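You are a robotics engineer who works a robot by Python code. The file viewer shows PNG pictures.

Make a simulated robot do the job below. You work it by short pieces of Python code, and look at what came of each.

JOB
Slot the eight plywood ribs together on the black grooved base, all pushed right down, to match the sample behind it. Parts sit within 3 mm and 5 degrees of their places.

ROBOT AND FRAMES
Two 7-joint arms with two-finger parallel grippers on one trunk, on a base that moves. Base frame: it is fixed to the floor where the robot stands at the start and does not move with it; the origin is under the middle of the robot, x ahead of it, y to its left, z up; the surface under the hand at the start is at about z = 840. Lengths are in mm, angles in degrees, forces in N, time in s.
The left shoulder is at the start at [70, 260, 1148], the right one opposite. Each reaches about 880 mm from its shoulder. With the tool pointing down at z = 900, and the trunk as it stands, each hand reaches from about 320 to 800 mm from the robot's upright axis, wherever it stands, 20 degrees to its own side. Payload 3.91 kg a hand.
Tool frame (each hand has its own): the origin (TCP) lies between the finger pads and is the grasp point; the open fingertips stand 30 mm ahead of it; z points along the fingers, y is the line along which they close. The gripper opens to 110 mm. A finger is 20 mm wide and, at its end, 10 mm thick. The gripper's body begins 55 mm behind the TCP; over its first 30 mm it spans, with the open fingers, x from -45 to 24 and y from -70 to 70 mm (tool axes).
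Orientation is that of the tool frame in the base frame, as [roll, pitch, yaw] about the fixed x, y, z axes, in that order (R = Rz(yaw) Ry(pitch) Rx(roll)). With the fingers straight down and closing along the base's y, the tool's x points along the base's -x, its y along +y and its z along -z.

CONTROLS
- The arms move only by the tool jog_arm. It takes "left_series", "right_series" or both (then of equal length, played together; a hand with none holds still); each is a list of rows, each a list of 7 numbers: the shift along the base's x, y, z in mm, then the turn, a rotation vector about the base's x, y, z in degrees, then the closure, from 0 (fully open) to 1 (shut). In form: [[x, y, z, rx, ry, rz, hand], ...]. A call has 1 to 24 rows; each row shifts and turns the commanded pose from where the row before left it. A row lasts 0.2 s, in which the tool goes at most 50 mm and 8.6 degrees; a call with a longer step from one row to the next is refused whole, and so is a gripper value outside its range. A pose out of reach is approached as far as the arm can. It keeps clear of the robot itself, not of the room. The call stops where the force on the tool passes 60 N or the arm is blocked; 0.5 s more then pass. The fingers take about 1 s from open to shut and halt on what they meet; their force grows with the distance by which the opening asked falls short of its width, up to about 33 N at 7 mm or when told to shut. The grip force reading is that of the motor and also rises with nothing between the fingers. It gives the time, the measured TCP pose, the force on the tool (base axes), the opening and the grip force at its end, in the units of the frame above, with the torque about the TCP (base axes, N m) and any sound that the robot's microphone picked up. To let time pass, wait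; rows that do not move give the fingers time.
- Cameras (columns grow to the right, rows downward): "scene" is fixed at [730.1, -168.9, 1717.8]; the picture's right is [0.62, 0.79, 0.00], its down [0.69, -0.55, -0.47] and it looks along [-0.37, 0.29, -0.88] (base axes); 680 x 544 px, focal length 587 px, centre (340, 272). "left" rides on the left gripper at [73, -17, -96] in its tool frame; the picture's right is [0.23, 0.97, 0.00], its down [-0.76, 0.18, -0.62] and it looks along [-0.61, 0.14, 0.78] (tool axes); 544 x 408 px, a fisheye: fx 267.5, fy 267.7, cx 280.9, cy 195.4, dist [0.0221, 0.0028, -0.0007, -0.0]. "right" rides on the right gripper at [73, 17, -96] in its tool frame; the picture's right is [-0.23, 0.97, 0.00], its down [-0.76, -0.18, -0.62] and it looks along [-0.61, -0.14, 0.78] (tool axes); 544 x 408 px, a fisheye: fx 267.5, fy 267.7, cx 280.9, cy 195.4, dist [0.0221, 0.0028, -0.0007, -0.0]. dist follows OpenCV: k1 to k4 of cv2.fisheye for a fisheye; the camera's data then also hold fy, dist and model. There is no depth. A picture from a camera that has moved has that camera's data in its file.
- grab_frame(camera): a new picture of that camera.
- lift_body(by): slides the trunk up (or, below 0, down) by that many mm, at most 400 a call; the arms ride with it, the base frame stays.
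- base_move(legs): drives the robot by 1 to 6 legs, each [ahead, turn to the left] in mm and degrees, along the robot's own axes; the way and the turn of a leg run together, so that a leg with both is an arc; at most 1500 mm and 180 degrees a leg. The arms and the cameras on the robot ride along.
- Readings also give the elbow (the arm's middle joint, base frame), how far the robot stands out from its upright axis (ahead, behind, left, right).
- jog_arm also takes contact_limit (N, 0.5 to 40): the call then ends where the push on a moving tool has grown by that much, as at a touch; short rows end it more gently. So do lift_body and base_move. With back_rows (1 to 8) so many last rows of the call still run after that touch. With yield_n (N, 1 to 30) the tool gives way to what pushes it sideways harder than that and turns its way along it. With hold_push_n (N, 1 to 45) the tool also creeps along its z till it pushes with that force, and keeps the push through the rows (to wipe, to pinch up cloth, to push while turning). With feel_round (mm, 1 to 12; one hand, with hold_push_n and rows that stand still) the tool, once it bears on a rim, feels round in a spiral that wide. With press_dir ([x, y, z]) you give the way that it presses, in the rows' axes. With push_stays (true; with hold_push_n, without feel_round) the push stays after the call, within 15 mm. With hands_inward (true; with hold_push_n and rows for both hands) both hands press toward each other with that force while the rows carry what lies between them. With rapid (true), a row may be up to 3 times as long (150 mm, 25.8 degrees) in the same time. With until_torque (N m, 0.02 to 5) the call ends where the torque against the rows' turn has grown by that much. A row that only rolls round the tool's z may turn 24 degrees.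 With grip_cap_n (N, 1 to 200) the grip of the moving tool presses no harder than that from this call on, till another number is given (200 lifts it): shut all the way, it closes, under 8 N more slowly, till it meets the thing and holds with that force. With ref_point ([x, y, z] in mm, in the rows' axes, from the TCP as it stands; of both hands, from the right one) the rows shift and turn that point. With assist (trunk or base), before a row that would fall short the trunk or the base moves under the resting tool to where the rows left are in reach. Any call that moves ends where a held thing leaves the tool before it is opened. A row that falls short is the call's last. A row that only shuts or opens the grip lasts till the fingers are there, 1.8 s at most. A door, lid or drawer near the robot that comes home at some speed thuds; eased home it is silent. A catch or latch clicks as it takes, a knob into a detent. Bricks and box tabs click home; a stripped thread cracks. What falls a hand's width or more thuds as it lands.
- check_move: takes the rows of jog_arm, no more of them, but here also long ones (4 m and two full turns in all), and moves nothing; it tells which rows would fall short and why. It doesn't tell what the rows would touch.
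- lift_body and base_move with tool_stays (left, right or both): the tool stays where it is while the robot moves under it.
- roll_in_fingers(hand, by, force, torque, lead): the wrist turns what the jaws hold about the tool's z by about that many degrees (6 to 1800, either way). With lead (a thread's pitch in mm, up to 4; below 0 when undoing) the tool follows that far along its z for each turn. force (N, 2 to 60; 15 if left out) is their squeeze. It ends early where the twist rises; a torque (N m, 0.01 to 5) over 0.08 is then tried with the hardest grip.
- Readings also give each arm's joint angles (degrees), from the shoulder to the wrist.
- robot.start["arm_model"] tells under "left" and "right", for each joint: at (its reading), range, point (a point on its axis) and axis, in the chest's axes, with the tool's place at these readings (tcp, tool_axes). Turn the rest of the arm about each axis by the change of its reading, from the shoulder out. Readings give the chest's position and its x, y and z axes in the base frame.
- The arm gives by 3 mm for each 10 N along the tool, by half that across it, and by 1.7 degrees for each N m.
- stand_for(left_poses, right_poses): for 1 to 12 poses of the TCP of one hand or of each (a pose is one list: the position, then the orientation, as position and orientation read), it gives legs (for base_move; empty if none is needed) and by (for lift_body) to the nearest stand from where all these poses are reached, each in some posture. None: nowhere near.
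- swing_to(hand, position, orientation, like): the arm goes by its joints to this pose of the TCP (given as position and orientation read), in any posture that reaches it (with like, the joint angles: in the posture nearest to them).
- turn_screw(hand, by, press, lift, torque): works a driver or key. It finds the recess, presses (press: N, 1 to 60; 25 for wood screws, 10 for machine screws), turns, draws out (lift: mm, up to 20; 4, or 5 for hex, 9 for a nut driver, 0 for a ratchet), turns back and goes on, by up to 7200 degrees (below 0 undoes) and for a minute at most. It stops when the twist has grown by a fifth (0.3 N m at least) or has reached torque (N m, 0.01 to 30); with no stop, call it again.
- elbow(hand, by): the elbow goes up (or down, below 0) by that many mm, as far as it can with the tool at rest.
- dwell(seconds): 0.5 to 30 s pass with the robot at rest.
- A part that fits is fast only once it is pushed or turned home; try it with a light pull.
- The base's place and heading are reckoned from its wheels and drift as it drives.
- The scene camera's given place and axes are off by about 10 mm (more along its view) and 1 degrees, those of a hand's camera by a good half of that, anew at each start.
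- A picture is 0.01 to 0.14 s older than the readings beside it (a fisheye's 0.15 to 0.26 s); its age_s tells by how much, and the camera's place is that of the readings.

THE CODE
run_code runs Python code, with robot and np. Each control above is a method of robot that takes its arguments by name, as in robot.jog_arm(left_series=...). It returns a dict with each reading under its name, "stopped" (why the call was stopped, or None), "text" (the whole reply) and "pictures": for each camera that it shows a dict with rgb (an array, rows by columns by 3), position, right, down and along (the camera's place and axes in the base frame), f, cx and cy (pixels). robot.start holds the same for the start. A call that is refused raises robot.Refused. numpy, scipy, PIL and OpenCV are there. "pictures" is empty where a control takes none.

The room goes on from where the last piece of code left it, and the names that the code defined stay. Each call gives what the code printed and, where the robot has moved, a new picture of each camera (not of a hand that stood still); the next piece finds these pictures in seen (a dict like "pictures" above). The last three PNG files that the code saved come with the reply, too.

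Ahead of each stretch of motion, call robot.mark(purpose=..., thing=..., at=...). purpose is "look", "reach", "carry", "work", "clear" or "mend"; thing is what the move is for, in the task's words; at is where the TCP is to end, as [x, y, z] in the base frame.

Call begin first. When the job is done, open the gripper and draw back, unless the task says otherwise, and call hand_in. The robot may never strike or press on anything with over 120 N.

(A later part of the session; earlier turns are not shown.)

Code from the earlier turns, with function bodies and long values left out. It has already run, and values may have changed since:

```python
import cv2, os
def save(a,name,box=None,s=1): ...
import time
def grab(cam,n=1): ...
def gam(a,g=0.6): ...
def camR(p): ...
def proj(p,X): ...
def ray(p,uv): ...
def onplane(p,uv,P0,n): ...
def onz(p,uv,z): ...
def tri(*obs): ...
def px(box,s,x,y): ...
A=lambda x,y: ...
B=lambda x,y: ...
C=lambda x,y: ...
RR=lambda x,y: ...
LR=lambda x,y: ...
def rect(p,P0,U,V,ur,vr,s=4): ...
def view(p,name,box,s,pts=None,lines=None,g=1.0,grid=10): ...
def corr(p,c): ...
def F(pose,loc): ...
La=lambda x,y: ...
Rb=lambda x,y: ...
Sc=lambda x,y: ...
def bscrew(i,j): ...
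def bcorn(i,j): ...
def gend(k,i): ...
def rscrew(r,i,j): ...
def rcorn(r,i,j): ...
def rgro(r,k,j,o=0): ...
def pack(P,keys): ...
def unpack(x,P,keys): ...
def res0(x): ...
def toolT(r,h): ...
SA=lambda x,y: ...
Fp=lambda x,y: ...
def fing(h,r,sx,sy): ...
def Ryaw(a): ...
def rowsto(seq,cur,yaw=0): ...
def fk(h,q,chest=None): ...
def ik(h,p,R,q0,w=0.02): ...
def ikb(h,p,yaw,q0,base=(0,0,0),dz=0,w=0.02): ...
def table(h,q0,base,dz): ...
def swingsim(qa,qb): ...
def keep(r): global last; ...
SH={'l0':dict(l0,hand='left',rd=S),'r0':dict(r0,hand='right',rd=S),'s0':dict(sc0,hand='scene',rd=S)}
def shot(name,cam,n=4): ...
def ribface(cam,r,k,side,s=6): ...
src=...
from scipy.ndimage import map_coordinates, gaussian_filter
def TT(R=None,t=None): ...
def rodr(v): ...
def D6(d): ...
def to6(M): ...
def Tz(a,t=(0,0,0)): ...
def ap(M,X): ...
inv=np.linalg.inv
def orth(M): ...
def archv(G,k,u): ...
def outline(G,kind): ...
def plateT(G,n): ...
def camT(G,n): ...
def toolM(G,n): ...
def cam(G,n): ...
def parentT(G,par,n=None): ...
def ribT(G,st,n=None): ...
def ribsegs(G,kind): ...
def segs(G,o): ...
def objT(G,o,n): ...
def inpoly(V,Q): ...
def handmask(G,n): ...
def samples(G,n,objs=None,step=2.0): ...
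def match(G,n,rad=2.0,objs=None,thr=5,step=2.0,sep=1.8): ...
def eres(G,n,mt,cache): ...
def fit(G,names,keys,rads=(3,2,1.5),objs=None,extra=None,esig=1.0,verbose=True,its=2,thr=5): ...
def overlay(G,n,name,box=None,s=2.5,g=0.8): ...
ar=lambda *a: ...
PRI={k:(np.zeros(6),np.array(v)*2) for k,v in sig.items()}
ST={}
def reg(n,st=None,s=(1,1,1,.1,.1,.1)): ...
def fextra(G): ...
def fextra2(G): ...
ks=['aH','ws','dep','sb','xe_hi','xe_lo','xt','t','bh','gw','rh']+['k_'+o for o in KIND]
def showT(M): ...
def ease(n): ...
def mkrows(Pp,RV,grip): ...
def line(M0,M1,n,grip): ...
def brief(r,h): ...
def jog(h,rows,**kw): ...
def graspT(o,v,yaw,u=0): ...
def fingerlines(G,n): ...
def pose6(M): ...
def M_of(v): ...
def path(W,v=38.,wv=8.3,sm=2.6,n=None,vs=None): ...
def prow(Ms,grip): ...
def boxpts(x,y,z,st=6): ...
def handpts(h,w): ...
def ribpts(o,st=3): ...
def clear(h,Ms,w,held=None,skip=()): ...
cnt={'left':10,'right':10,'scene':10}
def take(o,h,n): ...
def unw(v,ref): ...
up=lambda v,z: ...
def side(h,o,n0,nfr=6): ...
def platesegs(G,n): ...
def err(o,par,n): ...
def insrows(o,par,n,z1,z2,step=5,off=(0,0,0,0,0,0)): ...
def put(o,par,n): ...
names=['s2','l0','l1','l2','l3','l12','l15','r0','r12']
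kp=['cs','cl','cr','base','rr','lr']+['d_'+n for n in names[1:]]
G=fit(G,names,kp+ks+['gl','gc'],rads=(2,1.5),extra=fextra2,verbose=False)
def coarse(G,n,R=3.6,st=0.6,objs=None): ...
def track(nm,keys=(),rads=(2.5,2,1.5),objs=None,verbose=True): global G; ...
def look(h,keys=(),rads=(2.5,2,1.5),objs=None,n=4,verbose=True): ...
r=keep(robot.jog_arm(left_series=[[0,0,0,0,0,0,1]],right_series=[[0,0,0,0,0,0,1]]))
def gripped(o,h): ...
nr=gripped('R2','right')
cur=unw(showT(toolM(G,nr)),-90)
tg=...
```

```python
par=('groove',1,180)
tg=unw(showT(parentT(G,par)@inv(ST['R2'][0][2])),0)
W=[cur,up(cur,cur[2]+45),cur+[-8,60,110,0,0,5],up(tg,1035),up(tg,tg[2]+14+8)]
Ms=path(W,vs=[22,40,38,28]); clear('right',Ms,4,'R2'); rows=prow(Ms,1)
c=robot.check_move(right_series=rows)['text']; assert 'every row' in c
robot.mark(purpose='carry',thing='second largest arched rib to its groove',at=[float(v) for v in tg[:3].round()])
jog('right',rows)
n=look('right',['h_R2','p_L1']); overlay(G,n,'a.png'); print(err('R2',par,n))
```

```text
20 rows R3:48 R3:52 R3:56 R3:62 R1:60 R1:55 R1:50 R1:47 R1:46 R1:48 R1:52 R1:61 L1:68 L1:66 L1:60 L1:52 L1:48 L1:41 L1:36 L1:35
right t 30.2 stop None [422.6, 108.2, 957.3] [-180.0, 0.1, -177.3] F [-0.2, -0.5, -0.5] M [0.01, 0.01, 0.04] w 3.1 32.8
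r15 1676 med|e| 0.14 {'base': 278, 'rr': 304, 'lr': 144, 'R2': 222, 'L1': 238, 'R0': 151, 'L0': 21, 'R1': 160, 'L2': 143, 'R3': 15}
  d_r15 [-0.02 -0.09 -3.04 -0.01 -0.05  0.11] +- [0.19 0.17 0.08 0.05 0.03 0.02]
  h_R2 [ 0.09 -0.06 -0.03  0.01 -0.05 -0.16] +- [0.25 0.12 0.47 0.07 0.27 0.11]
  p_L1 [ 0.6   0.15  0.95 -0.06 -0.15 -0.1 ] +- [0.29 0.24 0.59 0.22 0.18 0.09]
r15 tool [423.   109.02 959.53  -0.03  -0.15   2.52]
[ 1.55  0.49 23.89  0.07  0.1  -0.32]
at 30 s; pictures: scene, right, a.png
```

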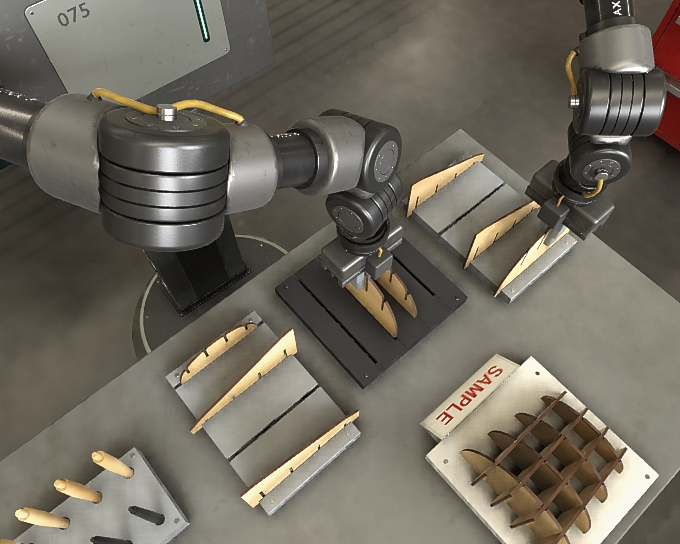

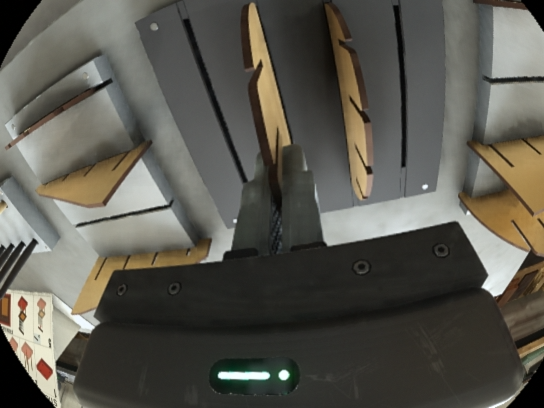

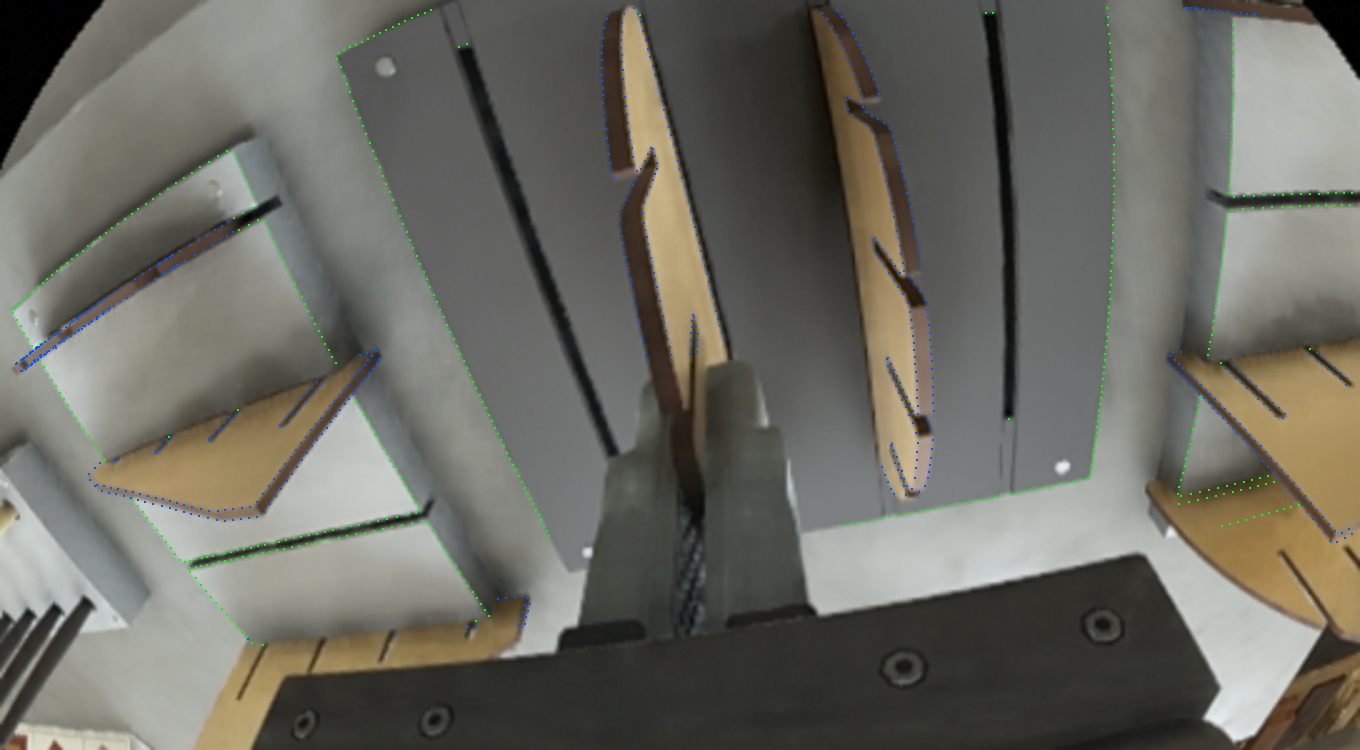

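```python
i=src.index('def samples'); j=src.index('def match')
exec(src[i:j].replace("for pl in('base','rr','lr'):","for pl in(('base','rr','lr') if o in KIND else ()):"))
SH['r15']['mask']=[[(455,190),(544,185),(544,260),(455,230)]]
names=['s2','l0','l1','l2','l3','l12','l15','r0','r12','r13','r15']
kp=['cs','cl','cr','base','rr','lr']+['d_'+n for n in names[1:]]
t=time.time()
G=fit(G,names,kp+ks+['gl','gc','h_R2','p_L1','h_L1'],rads=(2,1.5),extra=fextra2,verbose=False)
for k in kp+ks[:11]+['gl','gc','h_R2','p_L1','h_L1']: print(k,G[k])
print(time.time()-t,err('R2',par,'r15'))
G2=fit(G,['r15'],['d_r15','h_R2'],rads=(1.5,),objs=['base','R2']); print(to6(inv(parentT(G2,par))@ribT(G2,ST['R2'],'r15')))
```

```text
cs [ 4.74 -2.19 -5.53  0.   -0.41 -0.37]
cl [ 5.06 -1.12 16.68 -0.63  0.27  0.03]
cr [ 0.61 -0.56 -4.31  0.09 -0.46 -0.29]
base [423.51 134.22 855.22   3.04]
rr [ 466.9  -114.13  855.85    3.04]
lr [440.05 385.72 855.83   3.04]
d_l0 [ 0.07 -0.2  -0.78 -0.04  0.06  0.01]
d_l1 [-0.04 -0.86  0.3   0.01  0.03 -0.07]
d_l2 [ 1.01 -1.67  1.27  0.    0.07 -0.06]
d_l3 [ 0.17 -0.86  1.05  0.03 -0.03 -0.01]
d_l12 [ 1.87 -0.96  0.11  0.02  0.04 -0.01]
d_l15 [ 0.84  1.18 -1.66  0.08 -0.05 -0.09]
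d_r0 [-0.32 -1.21 -0.97  0.03 -0.03  0.08]
d_r12 [-0.8  -0.54 -0.31  0.06  0.06 -0.06]
d_r13 [ 2.38  0.27 -0.4   0.01 -0.04  0.14]
d_r15 [-0.13 -0.3  -2.69  0.01  0.01  0.05]
aH [110.15  90.23  70.36  50.36]
ws [4.55]
dep [14.11 13.45]
sb [-0.13 -0.16]
xe_hi [-96.16 111.54 102.27  26.83]
xe_lo [-96.23  94.04 101.69  19.13]
xt [0.03]
t [3.93]
bh [110.21 114.89]
gw [4.54 4.94]
rh [129.91  85.25]
gl [192.07 176.21 160.4  144.34]
gc [0.17]
h_R2 [ 0.15 -0.12 -0.   -0.01 -0.06 -0.26]
p_L1 [ 0.57  0.15  0.93 -0.03 -0.15 -0.09]
h_L1 [ 0.04  0.07  0.12  0.03 -0.06 -0.01]
5.95561957359314 [ 1.59  0.51 23.71  0.04  0.07 -0.29]
r15 850 med|e| 0.15 {'base': 631, 'R2': 219}
  d_r15 [-0.2  -0.22 -2.62  0.05  0.04  0.03] +- [0.32 0.33 0.2  0.07 0.06 0.06]
  h_R2 [ 0.15 -0.12 -0.   -0.01 -0.06 -0.26] +- [0.25 0.12 0.47 0.07 0.27 0.11]
[ 1.6   0.52 23.66  0.02  0.04 -0.26]
at 30 s; pictures: none, as the robot has not moved
```

```python
rows=insrows('R2',par,'r15',20,-5)
r=jog('right',rows,contact_limit=14)
n=look('right',['h_R2']); print(err('R2',par,n))
```

```text
right t 32.1 stop stopped in row 6 (right hand): the force on the tool changed by as much as was asked; the commanded pose now lies on the row's line, as far along as the tool got [424.5, 108.6, 938.0] [179.9, 0.1, -176.8] F [0.3, 0.1, 0.3] M [-0.01, -0.11, 0.0] w 3.1 32.9
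r16 1891 med|e| 0.15 {'base': 612, 'rr': 276, 'lr': 132, 'R2': 158, 'L1': 267, 'R0': 141, 'L0': 14, 'R1': 159, 'L2': 128, 'R3': 4}
  d_r16 [-0.49 -1.17  0.56 -0.03 -0.08  0.1 ] +- [0.09 0.13 0.06 0.04 0.02 0.02]
  h_R2 [ 0.09  0.04  0.01  0.11 -0.05 -0.22] +- [0.34 0.33 0.47 0.19 0.31 0.17]
r16 tool [425.18 110.   936.07   0.02  -0.19   3.09]
[-0.75 -0.19  0.7   0.14  0.13  0.23]
at 32 s; pictures: scene, right
```

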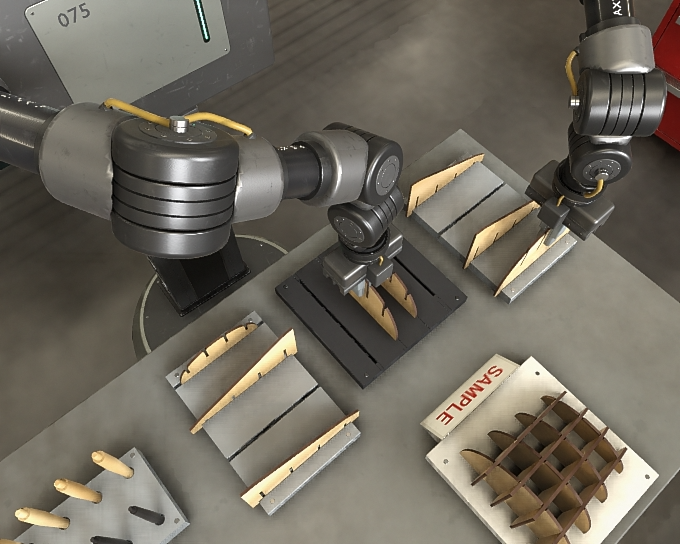

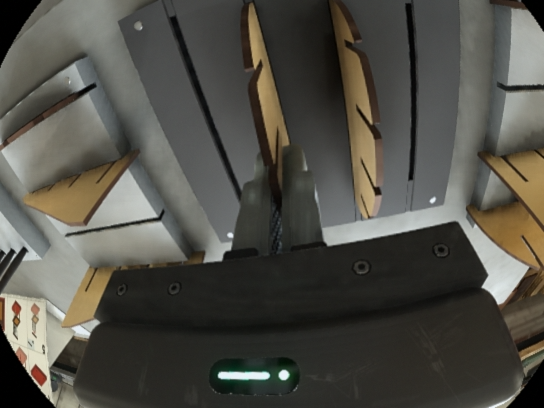

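```python
put('R2',par,'r16')
def both_clear(ML,MR,wl,wr,hl=None,hr=None):
    from scipy.spatial import cKDTree
    def HP(h,w,o):
        H=np.vstack([handpts(h,w),boxpts((-55,55),(-55,55),(-85,-240),12)])
        return np.vstack([H,ap(ST[o][0][2],ribpts(o,6))]) if o else H
    A_,B_=HP('left',wl,hl),HP('right',wr,hr)
    print('hands',[int(cKDTree(ap(a,A_)).query(ap(b,B_))[0].min()) for a,b in zip(ML,MR)])
curR=showT(toolM(G,'r16')); tgR=unw(showT(graspT('R3',70,-90)),-90)
WR=[curR,up(curR,1015),up(tgR,1005),tgR]
parL=('groove',0,0); OFF=(0.6,0,0,0,0,0)
curL=unw(showT(toolM(G,'l16')),-90); tgL=unw(showT(parentT(G,parL)@D6(np.array(OFF))@inv(ST['L3'][0][2])),-180)
WL=[curL,up(curL,curL[2]+45),curL+[0,-70,135,0,0,-5],up(tgL,1095),up(tgL,tgL[2]+14+8)]
ML=path(WL,vs=[22,40,38,32]); MR=path(WR,vs=[36,38,30]); nn=max(len(ML),len(MR)); MR+=[MR[-1]]*(nn-len(MR))
clear('left',ML,4,'L3'); clear('right',MR,22); both_clear(ML,MR,4,22,'L3')
rl=prow(ML,1); rr_=prow(MR,.8)
print(robot.check_move(left_series=rl,right_series=rr_)['text'])
ls=rowsto([((542,330,1090),-90),((427,59,1090),-177),((427,59,955),-177),((427,59,1030),-177),((362,-120,1000),-87),((362,-120,898),-87),((362,-120,1040),-87),((419,209,1040),-177),((419,209,895),-177)],last['left_position'],-86.7)
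rs=rowsto([((572,-108,1010),-87)]+[((572,-108,912),-87)]*(len(ls)-1),last['right_position'],3)
print(robot.check_move(left_series=ls,right_series=rs)['text'])
```

```text
22 rows L2:55 L2:56 L2:59 L2:65 L2:63 L2:59 L2:56 L2:51 L2:50 R2:49 R2:37 R2:32 R2:33 R2:32 R2:32 R2:35 R2:42 R2:46 R2:48 R2:43 R2:36 R2:36
22 rows R2:8 R2:8 R2:8 R2:18 R2:32 R2:38 R2:49 R1:63 R1:63 R1:66 R1:76 R3:69 R3:58 R3:47 R3:30 R3:10 R3:8 R3:8 R3:8 R3:8 R3:8 R3:8
hands [155, 154, 154, 152, 152, 149, 135, 117, 106, 93, 83, 67, 67, 73, 79, 81, 83, 75, 69, 69, 60, 47, 43]
every row is in reach
every row is in reach
at 32 s; pictures: scene
```

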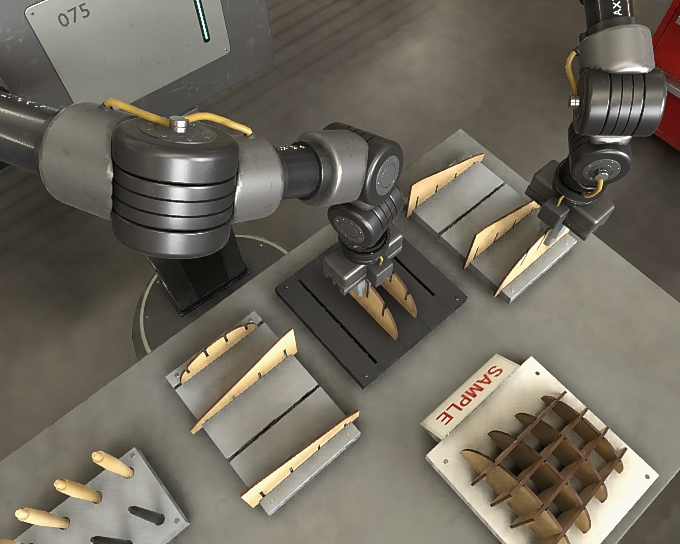

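```python
robot.mark(purpose='clear',thing='let go of the second largest arched rib',at=[425,110,936])
jog('right',[[0,0,0,0,0,0,.8]])
robot.mark(purpose='carry',thing='largest arched rib to the longest groove, while the right hand goes to a tall cross rib',at=[float(v) for v in tgL[:3].round()])
r=keep(robot.jog_arm(left_series=rl,right_series=rr_)); brief(r,'left'); brief(r,'right')
nr=look('right'); print(tgR)
n=look('left',['h_L3','p_L1','p_R2']); overlay(G,n,'a.png'); print(err('L3',parL,n))
```

```text
right t 32.9 stop None [424.3, 110.0, 937.9] [179.9, 0.1, -176.8] F [0.4, 0.0, 0.1] M [-0.04, 0.01, 0.01] w 22.1 0.0
left t 37.7 stop None [427.9, 58.2, 975.3] [-180.0, 0.2, 3.0] F [0.2, -0.2, 0.6] M [0.01, 0.0, -0.01] w 3.1 33.0
right t 37.7 stop None [570.2, -110.0, 912.6] [-180.0, -0.1, 93.2] F [-0.3, -0.8, 0.0] M [-0.01, 0.01, 0.0] w 22.1 0.0
r17 975 med|e| 0.12 {'base': 10, 'rr': 352, 'R0': 91, 'R1': 286, 'R3': 236}
  d_r17 [ 1.71 -1.02  0.69  0.04 -0.03  0.09] +- [0.1  0.19 0.14 0.06 0.04 0.04]
r17 tool [ 572.29 -109.1   911.92    0.09    0.08  -86.89]
[ 571.76 -108.56  912.4     0.      0.    -86.92]
l17 1838 med|e| 0.15 {'base': 325, 'rr': 306, 'lr': 60, 'L3': 176, 'R2': 298, 'L1': 220, 'R0': 144, 'L0': 87, 'R1': 208, 'R3': 14}
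  d_l17 [ 0.55  1.23 -4.11 -0.01  0.04 -0.04] +- [0.16 0.19 0.1  0.05 0.03 0.02]
  h_L3 [ 0.11  0.54  0.19  0.3  -0.05 -0.04] +- [0.37 0.16 0.47 0.06 0.29 0.14]
  p_L1 [ 0.35  0.04  0.9   0.16 -0.13 -0.15] +- [0.22 0.3  0.42 0.33 0.16 0.12]
  p_R2 [ 0.07  0.03  1.05 -0.01  0.19  0.06] +- [0.22 0.23 0.38 0.18 0.16 0.08]
l17 tool [ 429.5    58.34  978.78    0.      0.25 -176.94]
[ 0.97 -0.68 24.39  0.16  0.03 -0.16]
at 38 s; pictures: scene, right, left, a.png
```

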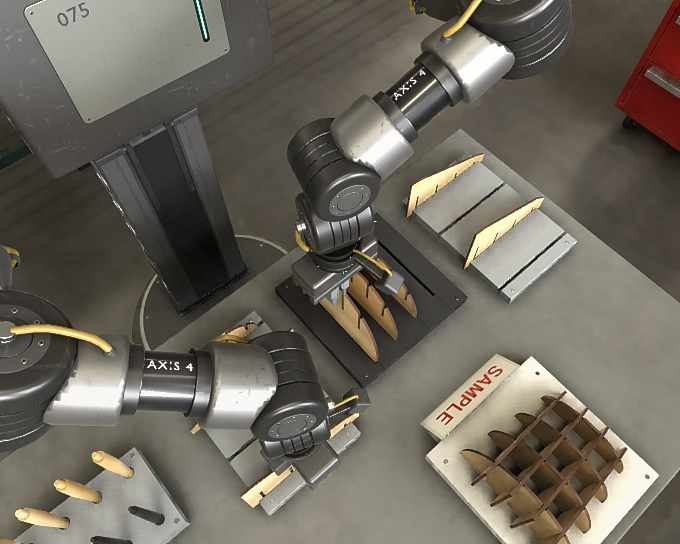

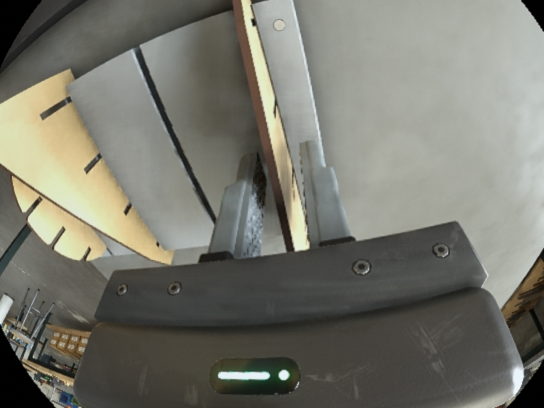

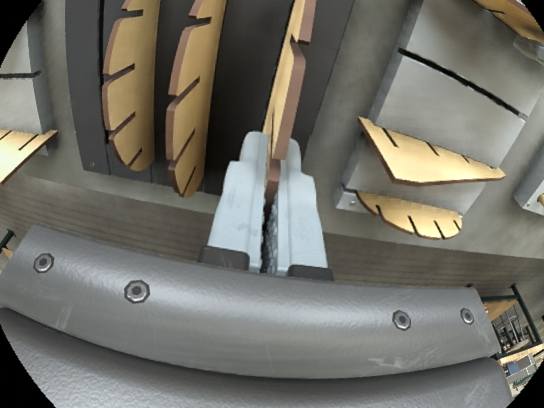

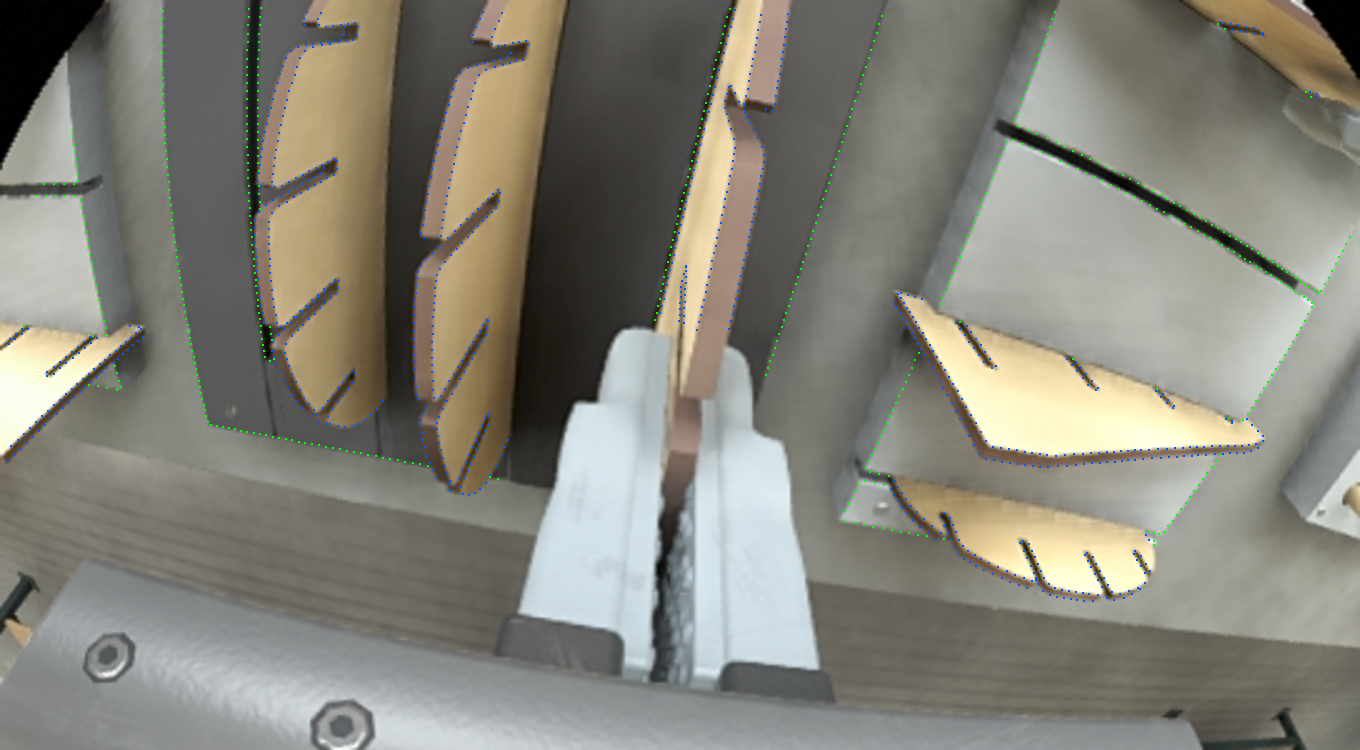

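```python
OFF=(0.2,0,0,0,0,0)
robot.mark(purpose='carry',thing='largest arched rib into the longest groove',at=[429,59,955])
rows=insrows('L3',parL,'l17',20,-5,off=OFF)
r=jog('left',rows,contact_limit=14)
n=look('left',['h_L3']); print(err('L3',parL,n))
```

```text
left t 39.6 stop stopped in row 6 (left hand): the force on the tool changed by as much as was asked; the commanded pose now lies on the row's line, as far along as the tool got [428.3, 58.9, 956.8] [-180.0, 0.2, 3.0] F [0.5, -0.3, 0.2] M [-0.01, 0.03, -0.01] w 3.1 32.3
l18 1834 med|e| 0.16 {'base': 250, 'rr': 305, 'lr': 41, 'L3': 136, 'R2': 364, 'L1': 276, 'R0': 156, 'L0': 77, 'R1': 229}
  d_l18 [ 2.41 -1.82 -2.21 -0.02  0.02 -0.13] +- [0.08 0.13 0.06 0.04 0.02 0.02]
  h_L3 [ 0.01  0.17  0.22  0.14 -0.07  0.09] +- [0.39 0.42 0.47 0.19 0.29 0.19]
l18 tool [ 428.75   58.92  955.33    0.03    0.2  -176.92]
[ 0.22 -0.38  0.96  0.04 -0.03 -0.02]
at 40 s; pictures: scene, left
```

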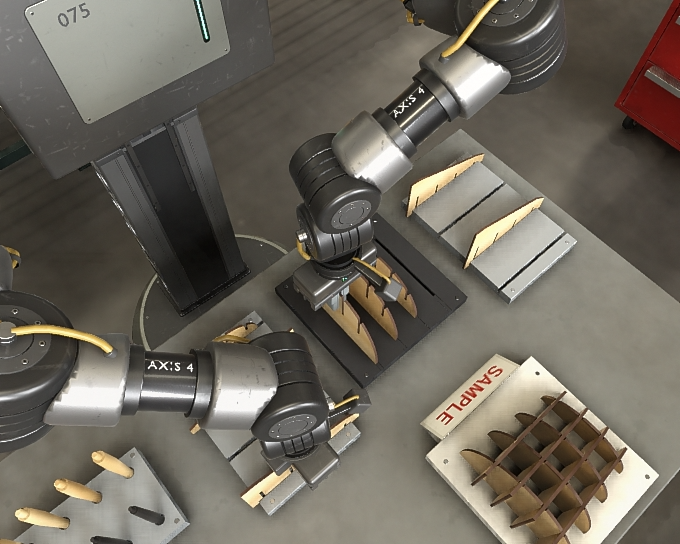

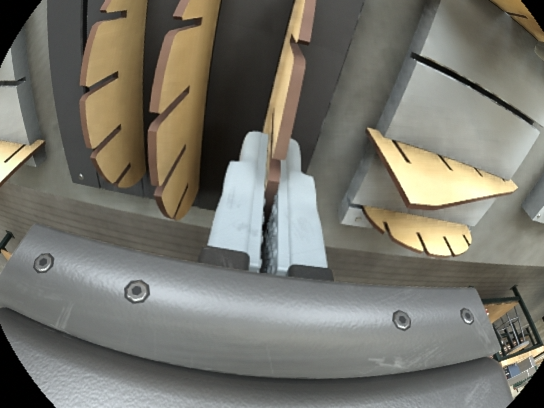

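```python
put('L3',parL,'l18')
cur=unw(showT(toolM(G,'l18')),-180); tg=unw(showT(graspT('R0',44,-90)),-90)
ML=path([cur,up(cur,1035),up(tg,975),tg],vs=[36,38,28]); clear('left',ML,22)
both_clear(ML,[toolM(G,'r17')]*len(ML),22,22)
rows=prow(ML,.8); c=robot.check_move(left_series=rows)['text']; print(c); assert 'every row' in c
robot.mark(purpose='clear',thing='let go of the largest arched rib',at=[429,59,955])
jog('left',[[0,0,0,0,0,0,.8]])
robot.mark(purpose='reach',thing='smallest arched rib in the right rack',at=[float(v) for v in tg[:3].round()])
r=jog('left',rows); print(r['left_joint angles'],r['chest position'],r['right_position'])
n=look('left'); print(tg); overlay(G,n,'a.png')
```

```text
19 rows L3:8 L3:8 L3:8 L3:16 L3:27 L3:27 L3:29 L3:37 R1:40 R1:38 R1:38 R1:40 R1:43 R0:40 R0:28 R0:11 R0:8 R0:8 R0:8
hands [36, 37, 47, 68, 66, 61, 56, 51, 50, 50, 53, 57, 62, 69, 72, 71, 70, 70, 70, 70]
every row is in reach
left t 40.1 stop None [428.4, 58.9, 956.6] [-180.0, 0.2, 3.0] F [0.9, 1.3, -0.2] M [0.02, 0.0, 0.03] w 22.2 0.1
left t 44.3 stop None [360.9, -120.3, 901.8] [179.7, -0.2, 93.3] F [-0.6, -0.3, -0.8] M [-0.02, 0.05, -0.02] w 22.2 0.2
[87.0, -22.2, -113.5, 87.5, -67.8, -2.1, 113.2] [1.0, -1.1, 1288.8] [570.2, -110.2, 912.7]
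l19 810 med|e| 0.16 {'rr': 235, 'R0': 240, 'R1': 302, 'R3': 33}
  d_l19 [ 0.22  1.07 -1.93  0.03  0.13  0.01] +- [0.12 0.13 0.11 0.05 0.05 0.04]
l19 tool [ 361.53 -118.82  902.35    0.04   -0.32  -86.68]
[ 361.96 -119.6   900.51    0.      0.    -86.92]
at 44 s; pictures: scene, left, a.png
```

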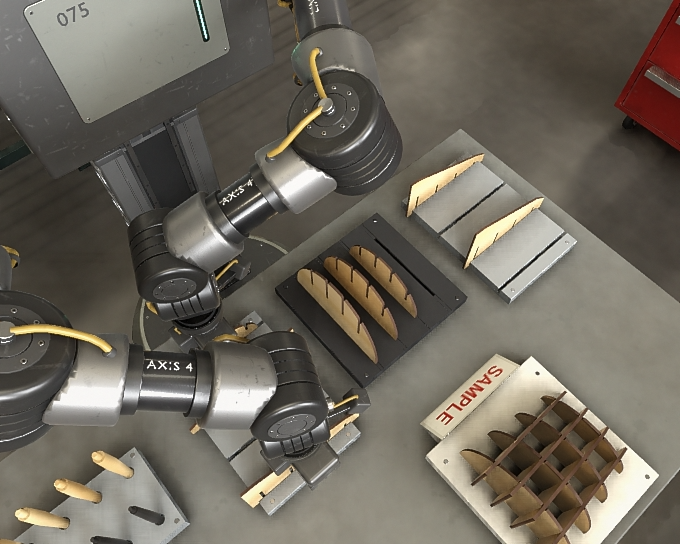

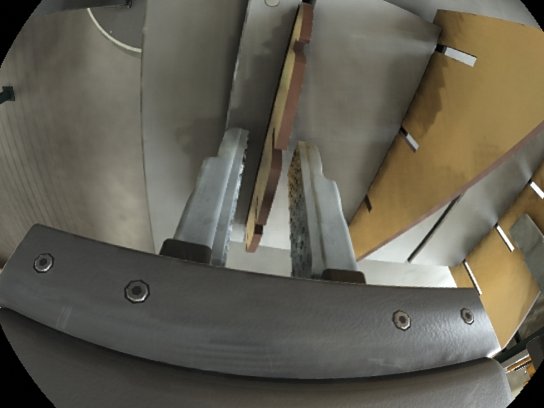

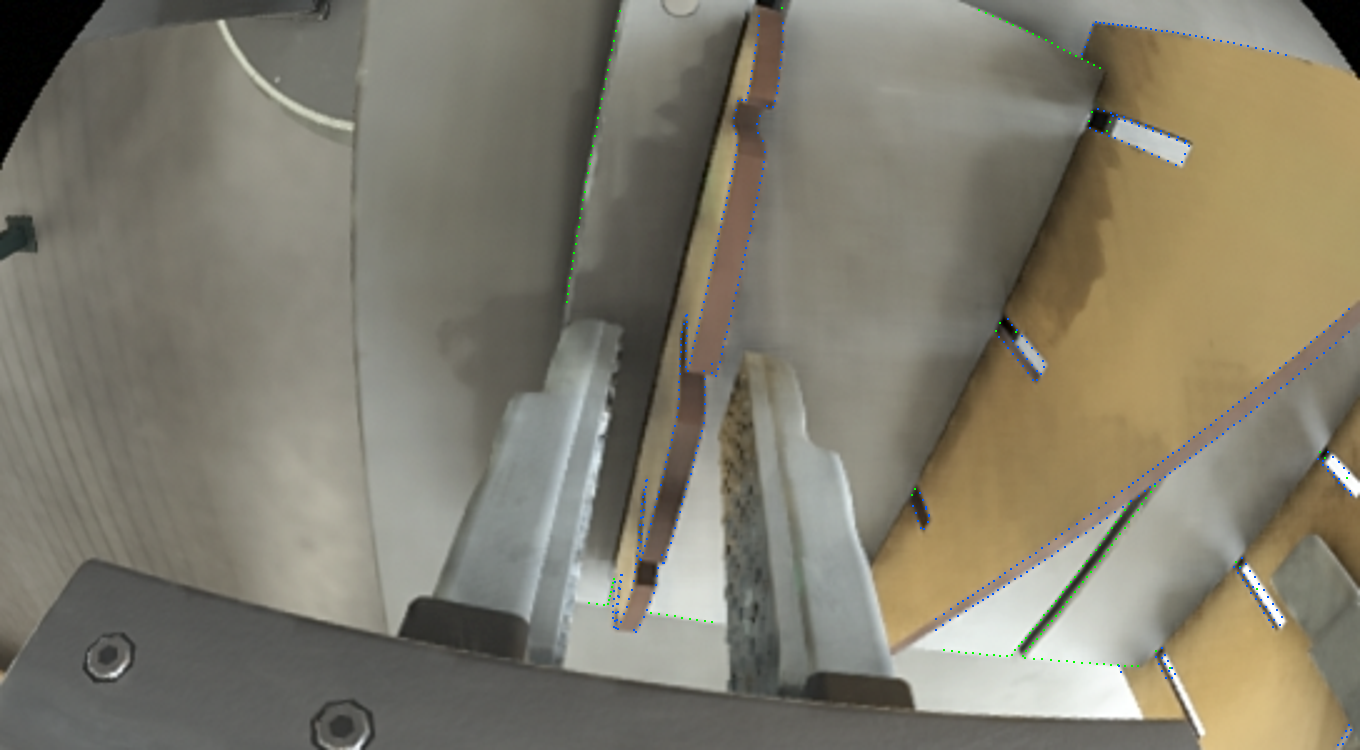

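```python
jog('left',[[0,0,0,0,0,0,1]])
nl=gripped('R0','left')
par=('groove',3,0)
cur=unw(showT(toolM(G,nl)),-90); tg=unw(showT(parentT(G,par)@D6(np.array(OFF))@inv(ST['R0'][0][2])),-180)
W=[cur,up(cur,cur[2]+45),cur+[0,50,148,0,0,-8],up(tg,1048),up(tg,tg[2]+14+8)]
ML=path(W,vs=[22,42,38,36]); clear('left',ML,4,'R0'); both_clear(ML,[toolM(G,'r17')]*len(ML),4,22,'R0')
rows=prow(ML,1); print(robot.check_move(left_series=rows)['text'])
```

```text
left t 44.9 stop None [360.9, -120.0, 901.6] [179.7, -0.2, 93.3] F [0.7, 0.7, 0.6] M [0.05, -0.02, 0.0] w 3.3 33.3
l20 710 med|e| 0.15 {'rr': 235, 'R0': 119, 'R1': 331, 'R3': 25}
  d_l20 [ 0.29 -0.66 -1.05 -0.07  0.1  -0.08] +- [0.21 0.14 0.11 0.05 0.07 0.06]
  g_R0 [ 0.07  0.2   0.01 -0.78  0.01  0.07] +- [0.25 0.37 0.3  0.33 0.19 0.26]
l20 tool [ 361.32 -117.99  900.5    -0.07   -0.27  -86.66]
in hand [-1.62  0.22 43.98] normal [  0.23 -57.3    0.51] lateral at TCP -0.16282631378390433
21 rows R1:37 R1:43 R1:51 R1:56 R1:61 L3:57 L3:43 L3:27 L3:24 L3:24 L3:26 L3:31 R2:42 R2:47 L1:61 L1:63 L1:55 L1:43 L1:34 L1:29 L1:29
hands [71, 71, 71, 71, 76, 83, 80, 77, 77, 82, 92, 105, 122, 135, 149, 166, 176, 175, 170, 170, 170, 170]
every row is in reach
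at 45 s; pictures: scene, left
```

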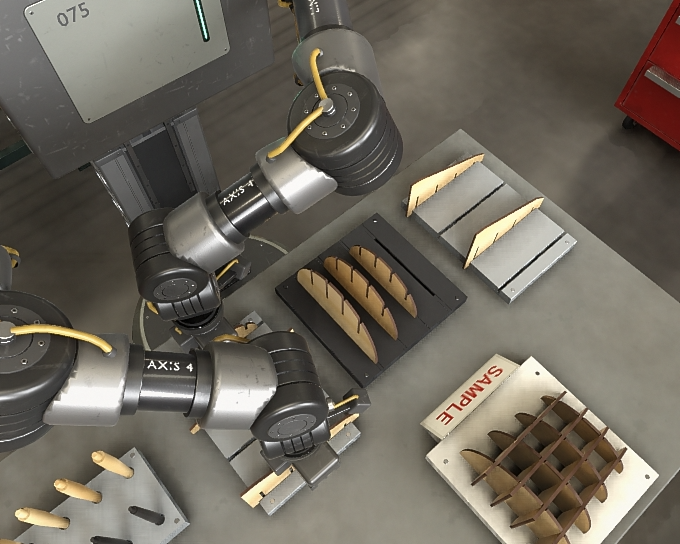

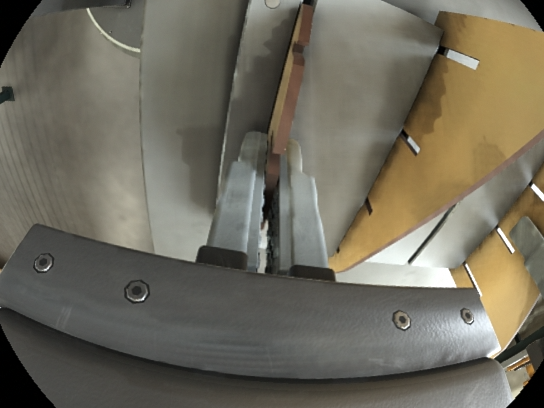

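```python
still=lambda g,k=2:[[0,0,0,0,0,0,g]]*k
robot.mark(purpose='carry',thing='smallest arched rib to the shortest groove',at=[float(v) for v in tg[:3].round()])
jog('left',rows+still(1))
n=look('left',['h_R0','p_L1','p_R2','p_L3']); overlay(G,n,'a.png'); print(err('R0',par,n),SH[n]['age_s'])
```

```text
left t 49.6 stop None [420.5, 206.9, 920.2] [-179.1, 0.0, 3.1] F [0.5, -0.6, 0.3] M [0.01, 0.02, -0.02] w 3.3 32.9
l21 1632 med|e| 0.12 {'base': 219, 'rr': 1, 'lr': 202, 'L3': 124, 'R2': 410, 'L1': 359, 'R0': 174, 'L0': 118, 'R1': 21, 'L2': 4}
  d_l21 [ 0.12  0.14  0.31 -0.03  0.02 -0.1 ] +- [0.22 0.22 0.14 0.07 0.05 0.04]
  h_R0 [ 0.22  0.62  0.21  0.81 -0.02  0.13] +- [0.26 0.12 0.48 0.09 0.41 0.14]
  p_L1 [ 0.24  0.12  0.77  0.04 -0.15 -0.04] +- [0.15 0.21 0.28 0.22 0.15 0.1 ]
  p_R2 [ 0.2  -0.3   0.9  -0.18  0.13  0.15] +- [0.14 0.25 0.28 0.26 0.12 0.11]
  p_L3 [ 0.13 -0.29  0.93 -0.21 -0.05  0.01] +- [0.19 0.44 0.48 0.49 0.16 0.18]
l21 tool [ 421.2   206.5   920.53    0.77    0.13 -176.77]
[ 0.06 -1.71 21.55  1.07  0.    0.09] 0.195
at 50 s; pictures: scene, left, a.png
```

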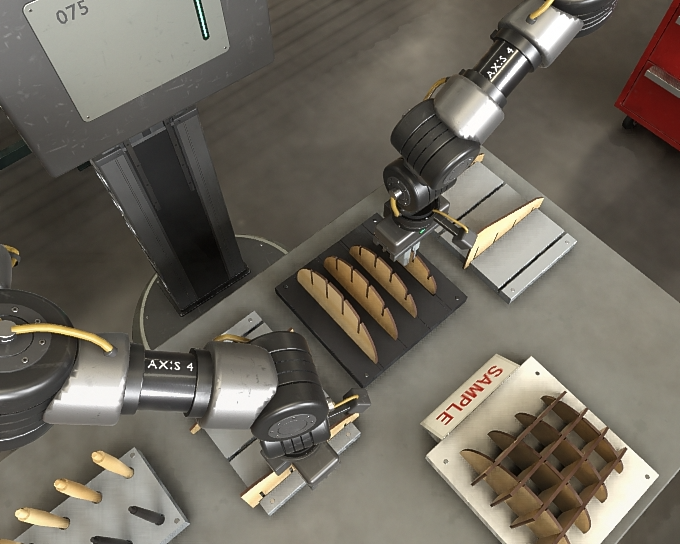

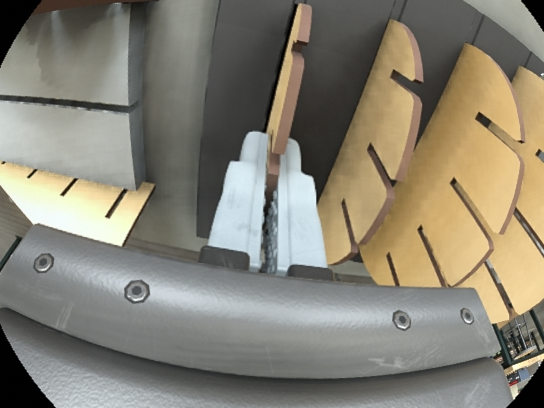

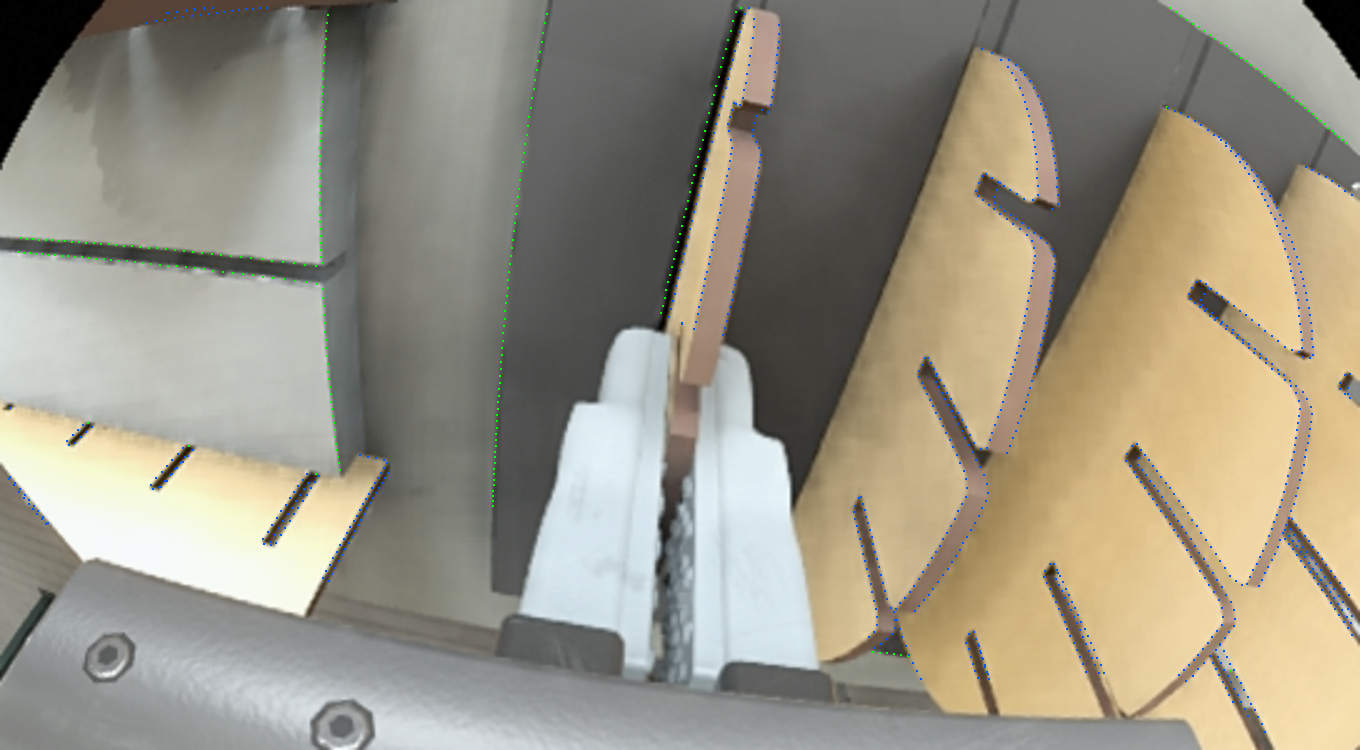

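```python
rows=insrows('R0',par,n,19.5,-5,off=OFF)
r=jog('left',rows,contact_limit=14)
n=look('left',['h_R0']); print(err('R0',par,n))
```

```text
left t 51.7 stop stopped in row 6 (left hand): the force on the tool changed by as much as was asked; the commanded pose now lies on the row's line, as far along as the tool got [418.6, 209.6, 900.9] [179.5, -0.1, 3.0] F [-1.5, -1.3, 0.3] M [-0.02, 0.01, -0.02] w 3.3 31.9
l22 1260 med|e| 0.14 {'base': 141, 'lr': 191, 'L3': 6, 'R2': 264, 'L1': 430, 'R0': 118, 'L0': 89, 'L2': 21}
  d_l22 [ 0.76 -2.32 -0.43 -0.    0.04 -0.07] +- [0.09 0.11 0.05 0.05 0.03 0.02]
  h_R0 [ 0.08  0.05  0.17  0.28 -0.04  0.31] +- [0.32 0.38 0.48 0.32 0.43 0.26]
l22 tool [ 421.12  209.74  900.07   -0.66    0.03 -176.84]
[ 0.03 -0.14  1.06 -0.89 -0.05  0.19]
at 52 s; pictures: scene, left
```

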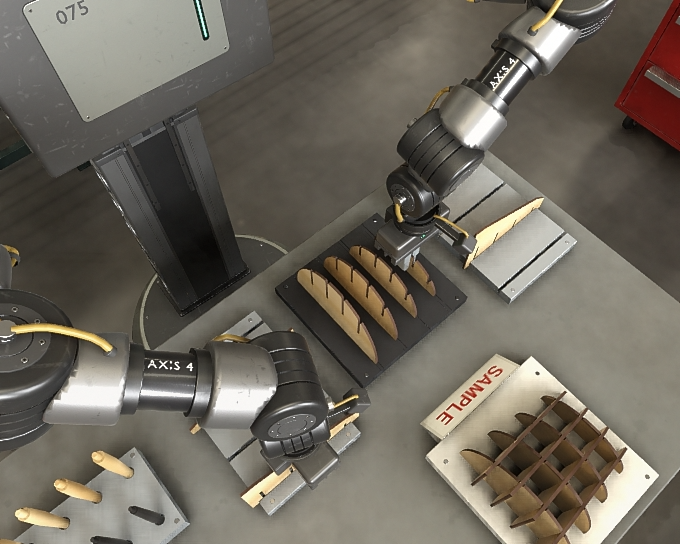

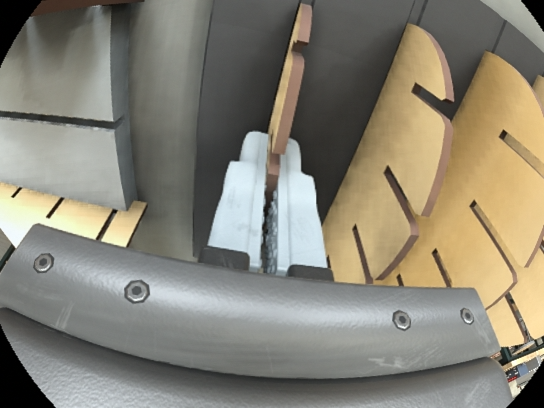

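```python
put('R0',par,'l22')
robot.mark(purpose='clear',thing='let go of the smallest arched rib, while the right hand grips a tall cross rib',at=[421,210,900])
r=keep(robot.jog_arm(left_series=[[0,0,0,0,0,0,.8]],right_series=[[0,0,0,0,0,0,1]])); brief(r,'left'); brief(r,'right')
nl=look('left',['p_R0','p_L1','p_R2']); nr=gripped('R3','right')
def free(o,n): return inv(toolM(G,n))@ribT(G,SH[n]['st'][o],n)
for o,m in(('L1','l12'),('R2','r15'),('L3','l17'),('R0','l21')):
    G2=fit(G,[m],['d_'+m,'h_'+o],rads=(2,1.5),verbose=False); H=SH[m]['st'][o][0][2]@D6(G2['h_'+o]); print(o,H[:3,1]*57.3,inv(H)[1,3])
parR=('cross',1); OFFX=(0,-0.15,0.9,0,0,0)
curR=unw(showT(toolM(G,nr)),-90); tgR=unw(showT(parentT(G,parR)@D6(np.array(OFFX))@inv(ST['R3'][0][2])),-90); print(curR,tgR)
WR=[curR,up(curR,curR[2]+45),curR+[-30,30,150,0,0,0],up(tgR,1066),up(tgR,tgR[2]+108+9)]
curL=unw(showT(toolM(G,nl)),-180); tgL=unw(showT(graspT('L2',70,-90)),-90)
WL=[curL,up(curL,985),up(tgL,1005),tgL]
ML=path(WL,vs=[34,38,30]); MR=path(WR,vs=[20,30,30,14]); nn=max(len(ML),len(MR)); MR+=[MR[-1]]*(nn-len(MR)); ML+=[ML[-1]]*(nn-len(ML))
clear('left',ML,22); clear('right',MR,4,'R3'); both_clear(ML,MR,22,4,None,'R3')
rl=prow(ML,.8); rr_=prow(MR,1)
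print(robot.check_move(left_series=rl,right_series=rr_)['text'])
```

```text
left t 52.7 stop None [420.1, 209.2, 900.2] [179.5, -0.1, 3.1] F [-0.2, -0.4, 0.1] M [0.0, 0.01, 0.02] w 21.9 0.1
right t 52.7 stop None [570.0, -110.1, 912.8] [-180.0, -0.1, 93.2] F [0.5, -0.5, 0.2] M [-0.01, 0.04, 0.01] w 3.1 33.3
l23 1276 med|e| 0.13 {'base': 95, 'lr': 192, 'L3': 3, 'R2': 258, 'L1': 374, 'R0': 233, 'L0': 86, 'L2': 35}
  d_l23 [ 0.85 -1.1  -0.55 -0.07 -0.07 -0.11] +- [0.2  0.24 0.15 0.08 0.06 0.06]
  p_R0 [ 0.25 -0.12  1.59  0.04 -0.07 -0.03] +- [0.25 0.2  0.56 0.23 0.19 0.09]
  p_L1 [ 0.29 -0.11  0.98  0.11 -0.18 -0.09] +- [0.13 0.23 0.29 0.23 0.14 0.12]
  p_R2 [ 0.22 -0.08  1.13 -0.19  0.15  0.17] +- [0.15 0.28 0.33 0.34 0.14 0.16]
l23 tool [ 421.6   209.71  899.42   -0.58   -0.04 -176.89]
r18 899 med|e| 0.12 {'base': 11, 'rr': 470, 'R1': 278, 'R3': 140}
  d_r18 [-0.01  0.56  0.61  0.01  0.05  0.09] +- [0.19 0.19 0.15 0.05 0.06 0.05]
  g_R3 [ 0.01  0.17  0.   -0.21 -0.    0.14] +- [0.28 0.3  0.3  0.24 0.2  0.15]
r18 tool [ 571.78 -109.3   912.65    0.07   -0.08  -86.89]
in hand [ 0.66 -0.26 70.25] normal [ -0.06 -57.3    0.13] lateral at TCP -0.4103690041756352
L1 [  0.16 -57.3   -0.19] -0.22092405398807716
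R2 [ -0.14 -57.3   -0.02] -0.3513143121684231
L3 [  0.19 -57.3   -0.15] -0.13191704914489363
R0 [  0.1  -57.3   -0.29] -0.16771523709086916
[ 571.78 -109.3   912.65    0.07   -0.08  -86.89] [406.13 132.55 926.37   0.06   0.13 -87.02]
20 rows R0:8 R0:8 R0:8 R0:20 R0:38 R0:47 L2:43 L2:33 L2:18 L2:12 L2:12 L2:15 L2:18 L2:27 L2:34 L2:26 L2:9 L2:8 L2:8 L2:8
20 rows L3:80 L3:80 L3:79 L3:77 L3:73 L3:71 L3:70 L3:63 L3:52 L3:44 L3:38 L3:32 L3:29 L3:27 L3:26 L3:23 L3:16 L3:9 L3:7 L3:7
hands [171, 171, 171, 170, 170, 171, 178, 177, 170, 156, 143, 136, 128, 123, 124, 115, 104, 96, 96, 96, 96]
every row is in reach
at 53 s; pictures: scene, right, left
```

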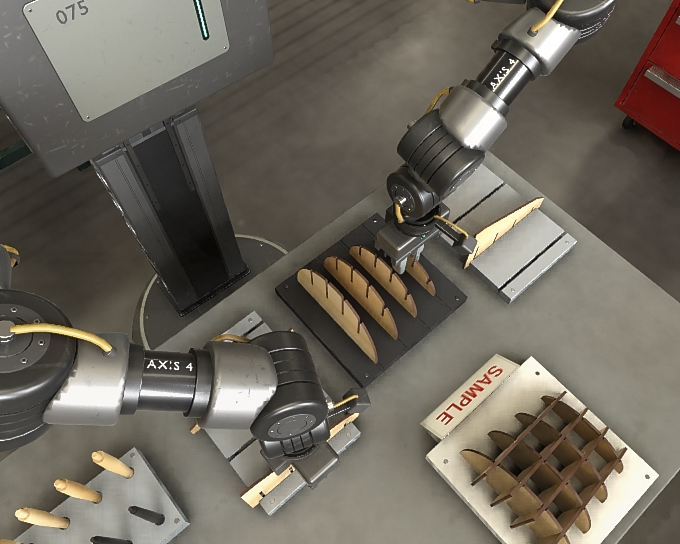

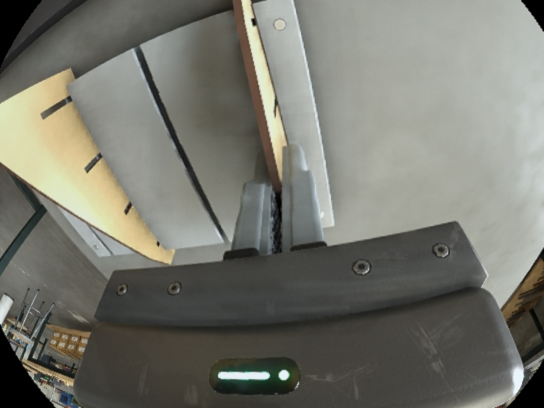

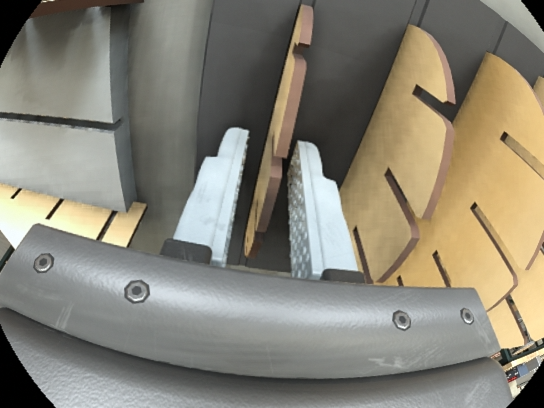

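```python
WL=[curL,up(curL,998),up(tgL,1012),tgL]
ML=path(WL,vs=[34,38,30]); nn=max(len(ML),len(MR)); MR+=[MR[-1]]*(nn-len(MR)); ML+=[ML[-1]]*(nn-len(ML))
clear('left',ML,22)
rl=prow(ML,.8)+still(.8); rr_=prow(MR,1)+still(1)
assert 'every row' in robot.check_move(left_series=rl,right_series=rr_)['text']
robot.mark(purpose='carry',thing='tall cross rib to the near inner slots, while the left hand goes to the other tall cross rib',at=[float(v) for v in tgR[:3].round()])
r=keep(robot.jog_arm(left_series=rl,right_series=rr_)); brief(r,'left'); brief(r,'right')
nl=look('left'); print(tgL)
PA=['p_L3','p_R2','p_L1','p_R0']
nr=look('right',['h_R3']+PA); overlay(G,nr,'a.png'); print(err('R3',parR,nr))
```

```text
20 rows R0:8 R0:8 R0:8 R0:24 L1:43 L2:56 L2:48 L2:38 L2:26 L2:21 L2:21 L2:24 L2:27 L2:35 L2:41 L2:30 L2:10 L2:8 L2:8 L2:8
left t 57.2 stop None [473.8, 388.0, 912.9] [-180.0, 0.0, 92.8] F [0.6, 0.2, 0.2] M [0.05, 0.0, -0.01] w 21.9 0.0
right t 57.2 stop None [404.9, 132.5, 1045.0] [-180.0, -0.1, 93.3] F [0.2, -0.1, -0.5] M [0.02, -0.04, 0.03] w 3.1 33.4
l24 1075 med|e| 0.15 {'lr': 592, 'L0': 219, 'L2': 264}
  d_l24 [ 0.76 -0.63  0.12  0.14  0.08  0.04] +- [0.06 0.19 0.07 0.06 0.02 0.02]
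l24 tool [474.46 389.06 913.06   0.12   0.01 -87.1 ]
[474.86 387.6  912.39   0.     0.   -86.92]
r19 949 med|e| 0.13 {'base': 163, 'rr': 99, 'L3': 96, 'R2': 144, 'L1': 127, 'R0': 123, 'R3': 197}
  d_r19 [ 0.07  0.11  0.47 -0.06 -0.04  0.12] +- [0.44 0.48 0.3  0.08 0.06 0.06]
  h_R3 [ 0.04 -0.01 -0.03  0.01 -0.03  0.09] +- [0.39 0.14 0.48 0.1  0.46 0.12]
  p_L3 [ 0.24 -0.26  1.18 -0.25 -0.02 -0.02] +- [0.26 0.44 0.7  0.43 0.16 0.19]
  p_R2 [-0.11 -0.03  1.09 -0.03  0.17  0.24] +- [0.22 0.39 0.58 0.35 0.17 0.14]
  p_L1 [ 0.49 -0.02  1.39  0.08 -0.15 -0.01] +- [0.26 0.35 0.8  0.36 0.19 0.13]
  p_R0 [ 0.02 -0.2   1.1  -0.03 -0.05  0.14] +- [0.5  0.34 1.   0.44 0.2  0.14]
r19 tool [ 406.62  133.34 1043.16    0.1    -0.06  -86.79]
[  0.83  -0.91 117.66  -0.18  -0.06   0.32]
at 57 s; pictures: scene, right, left, a.png
```

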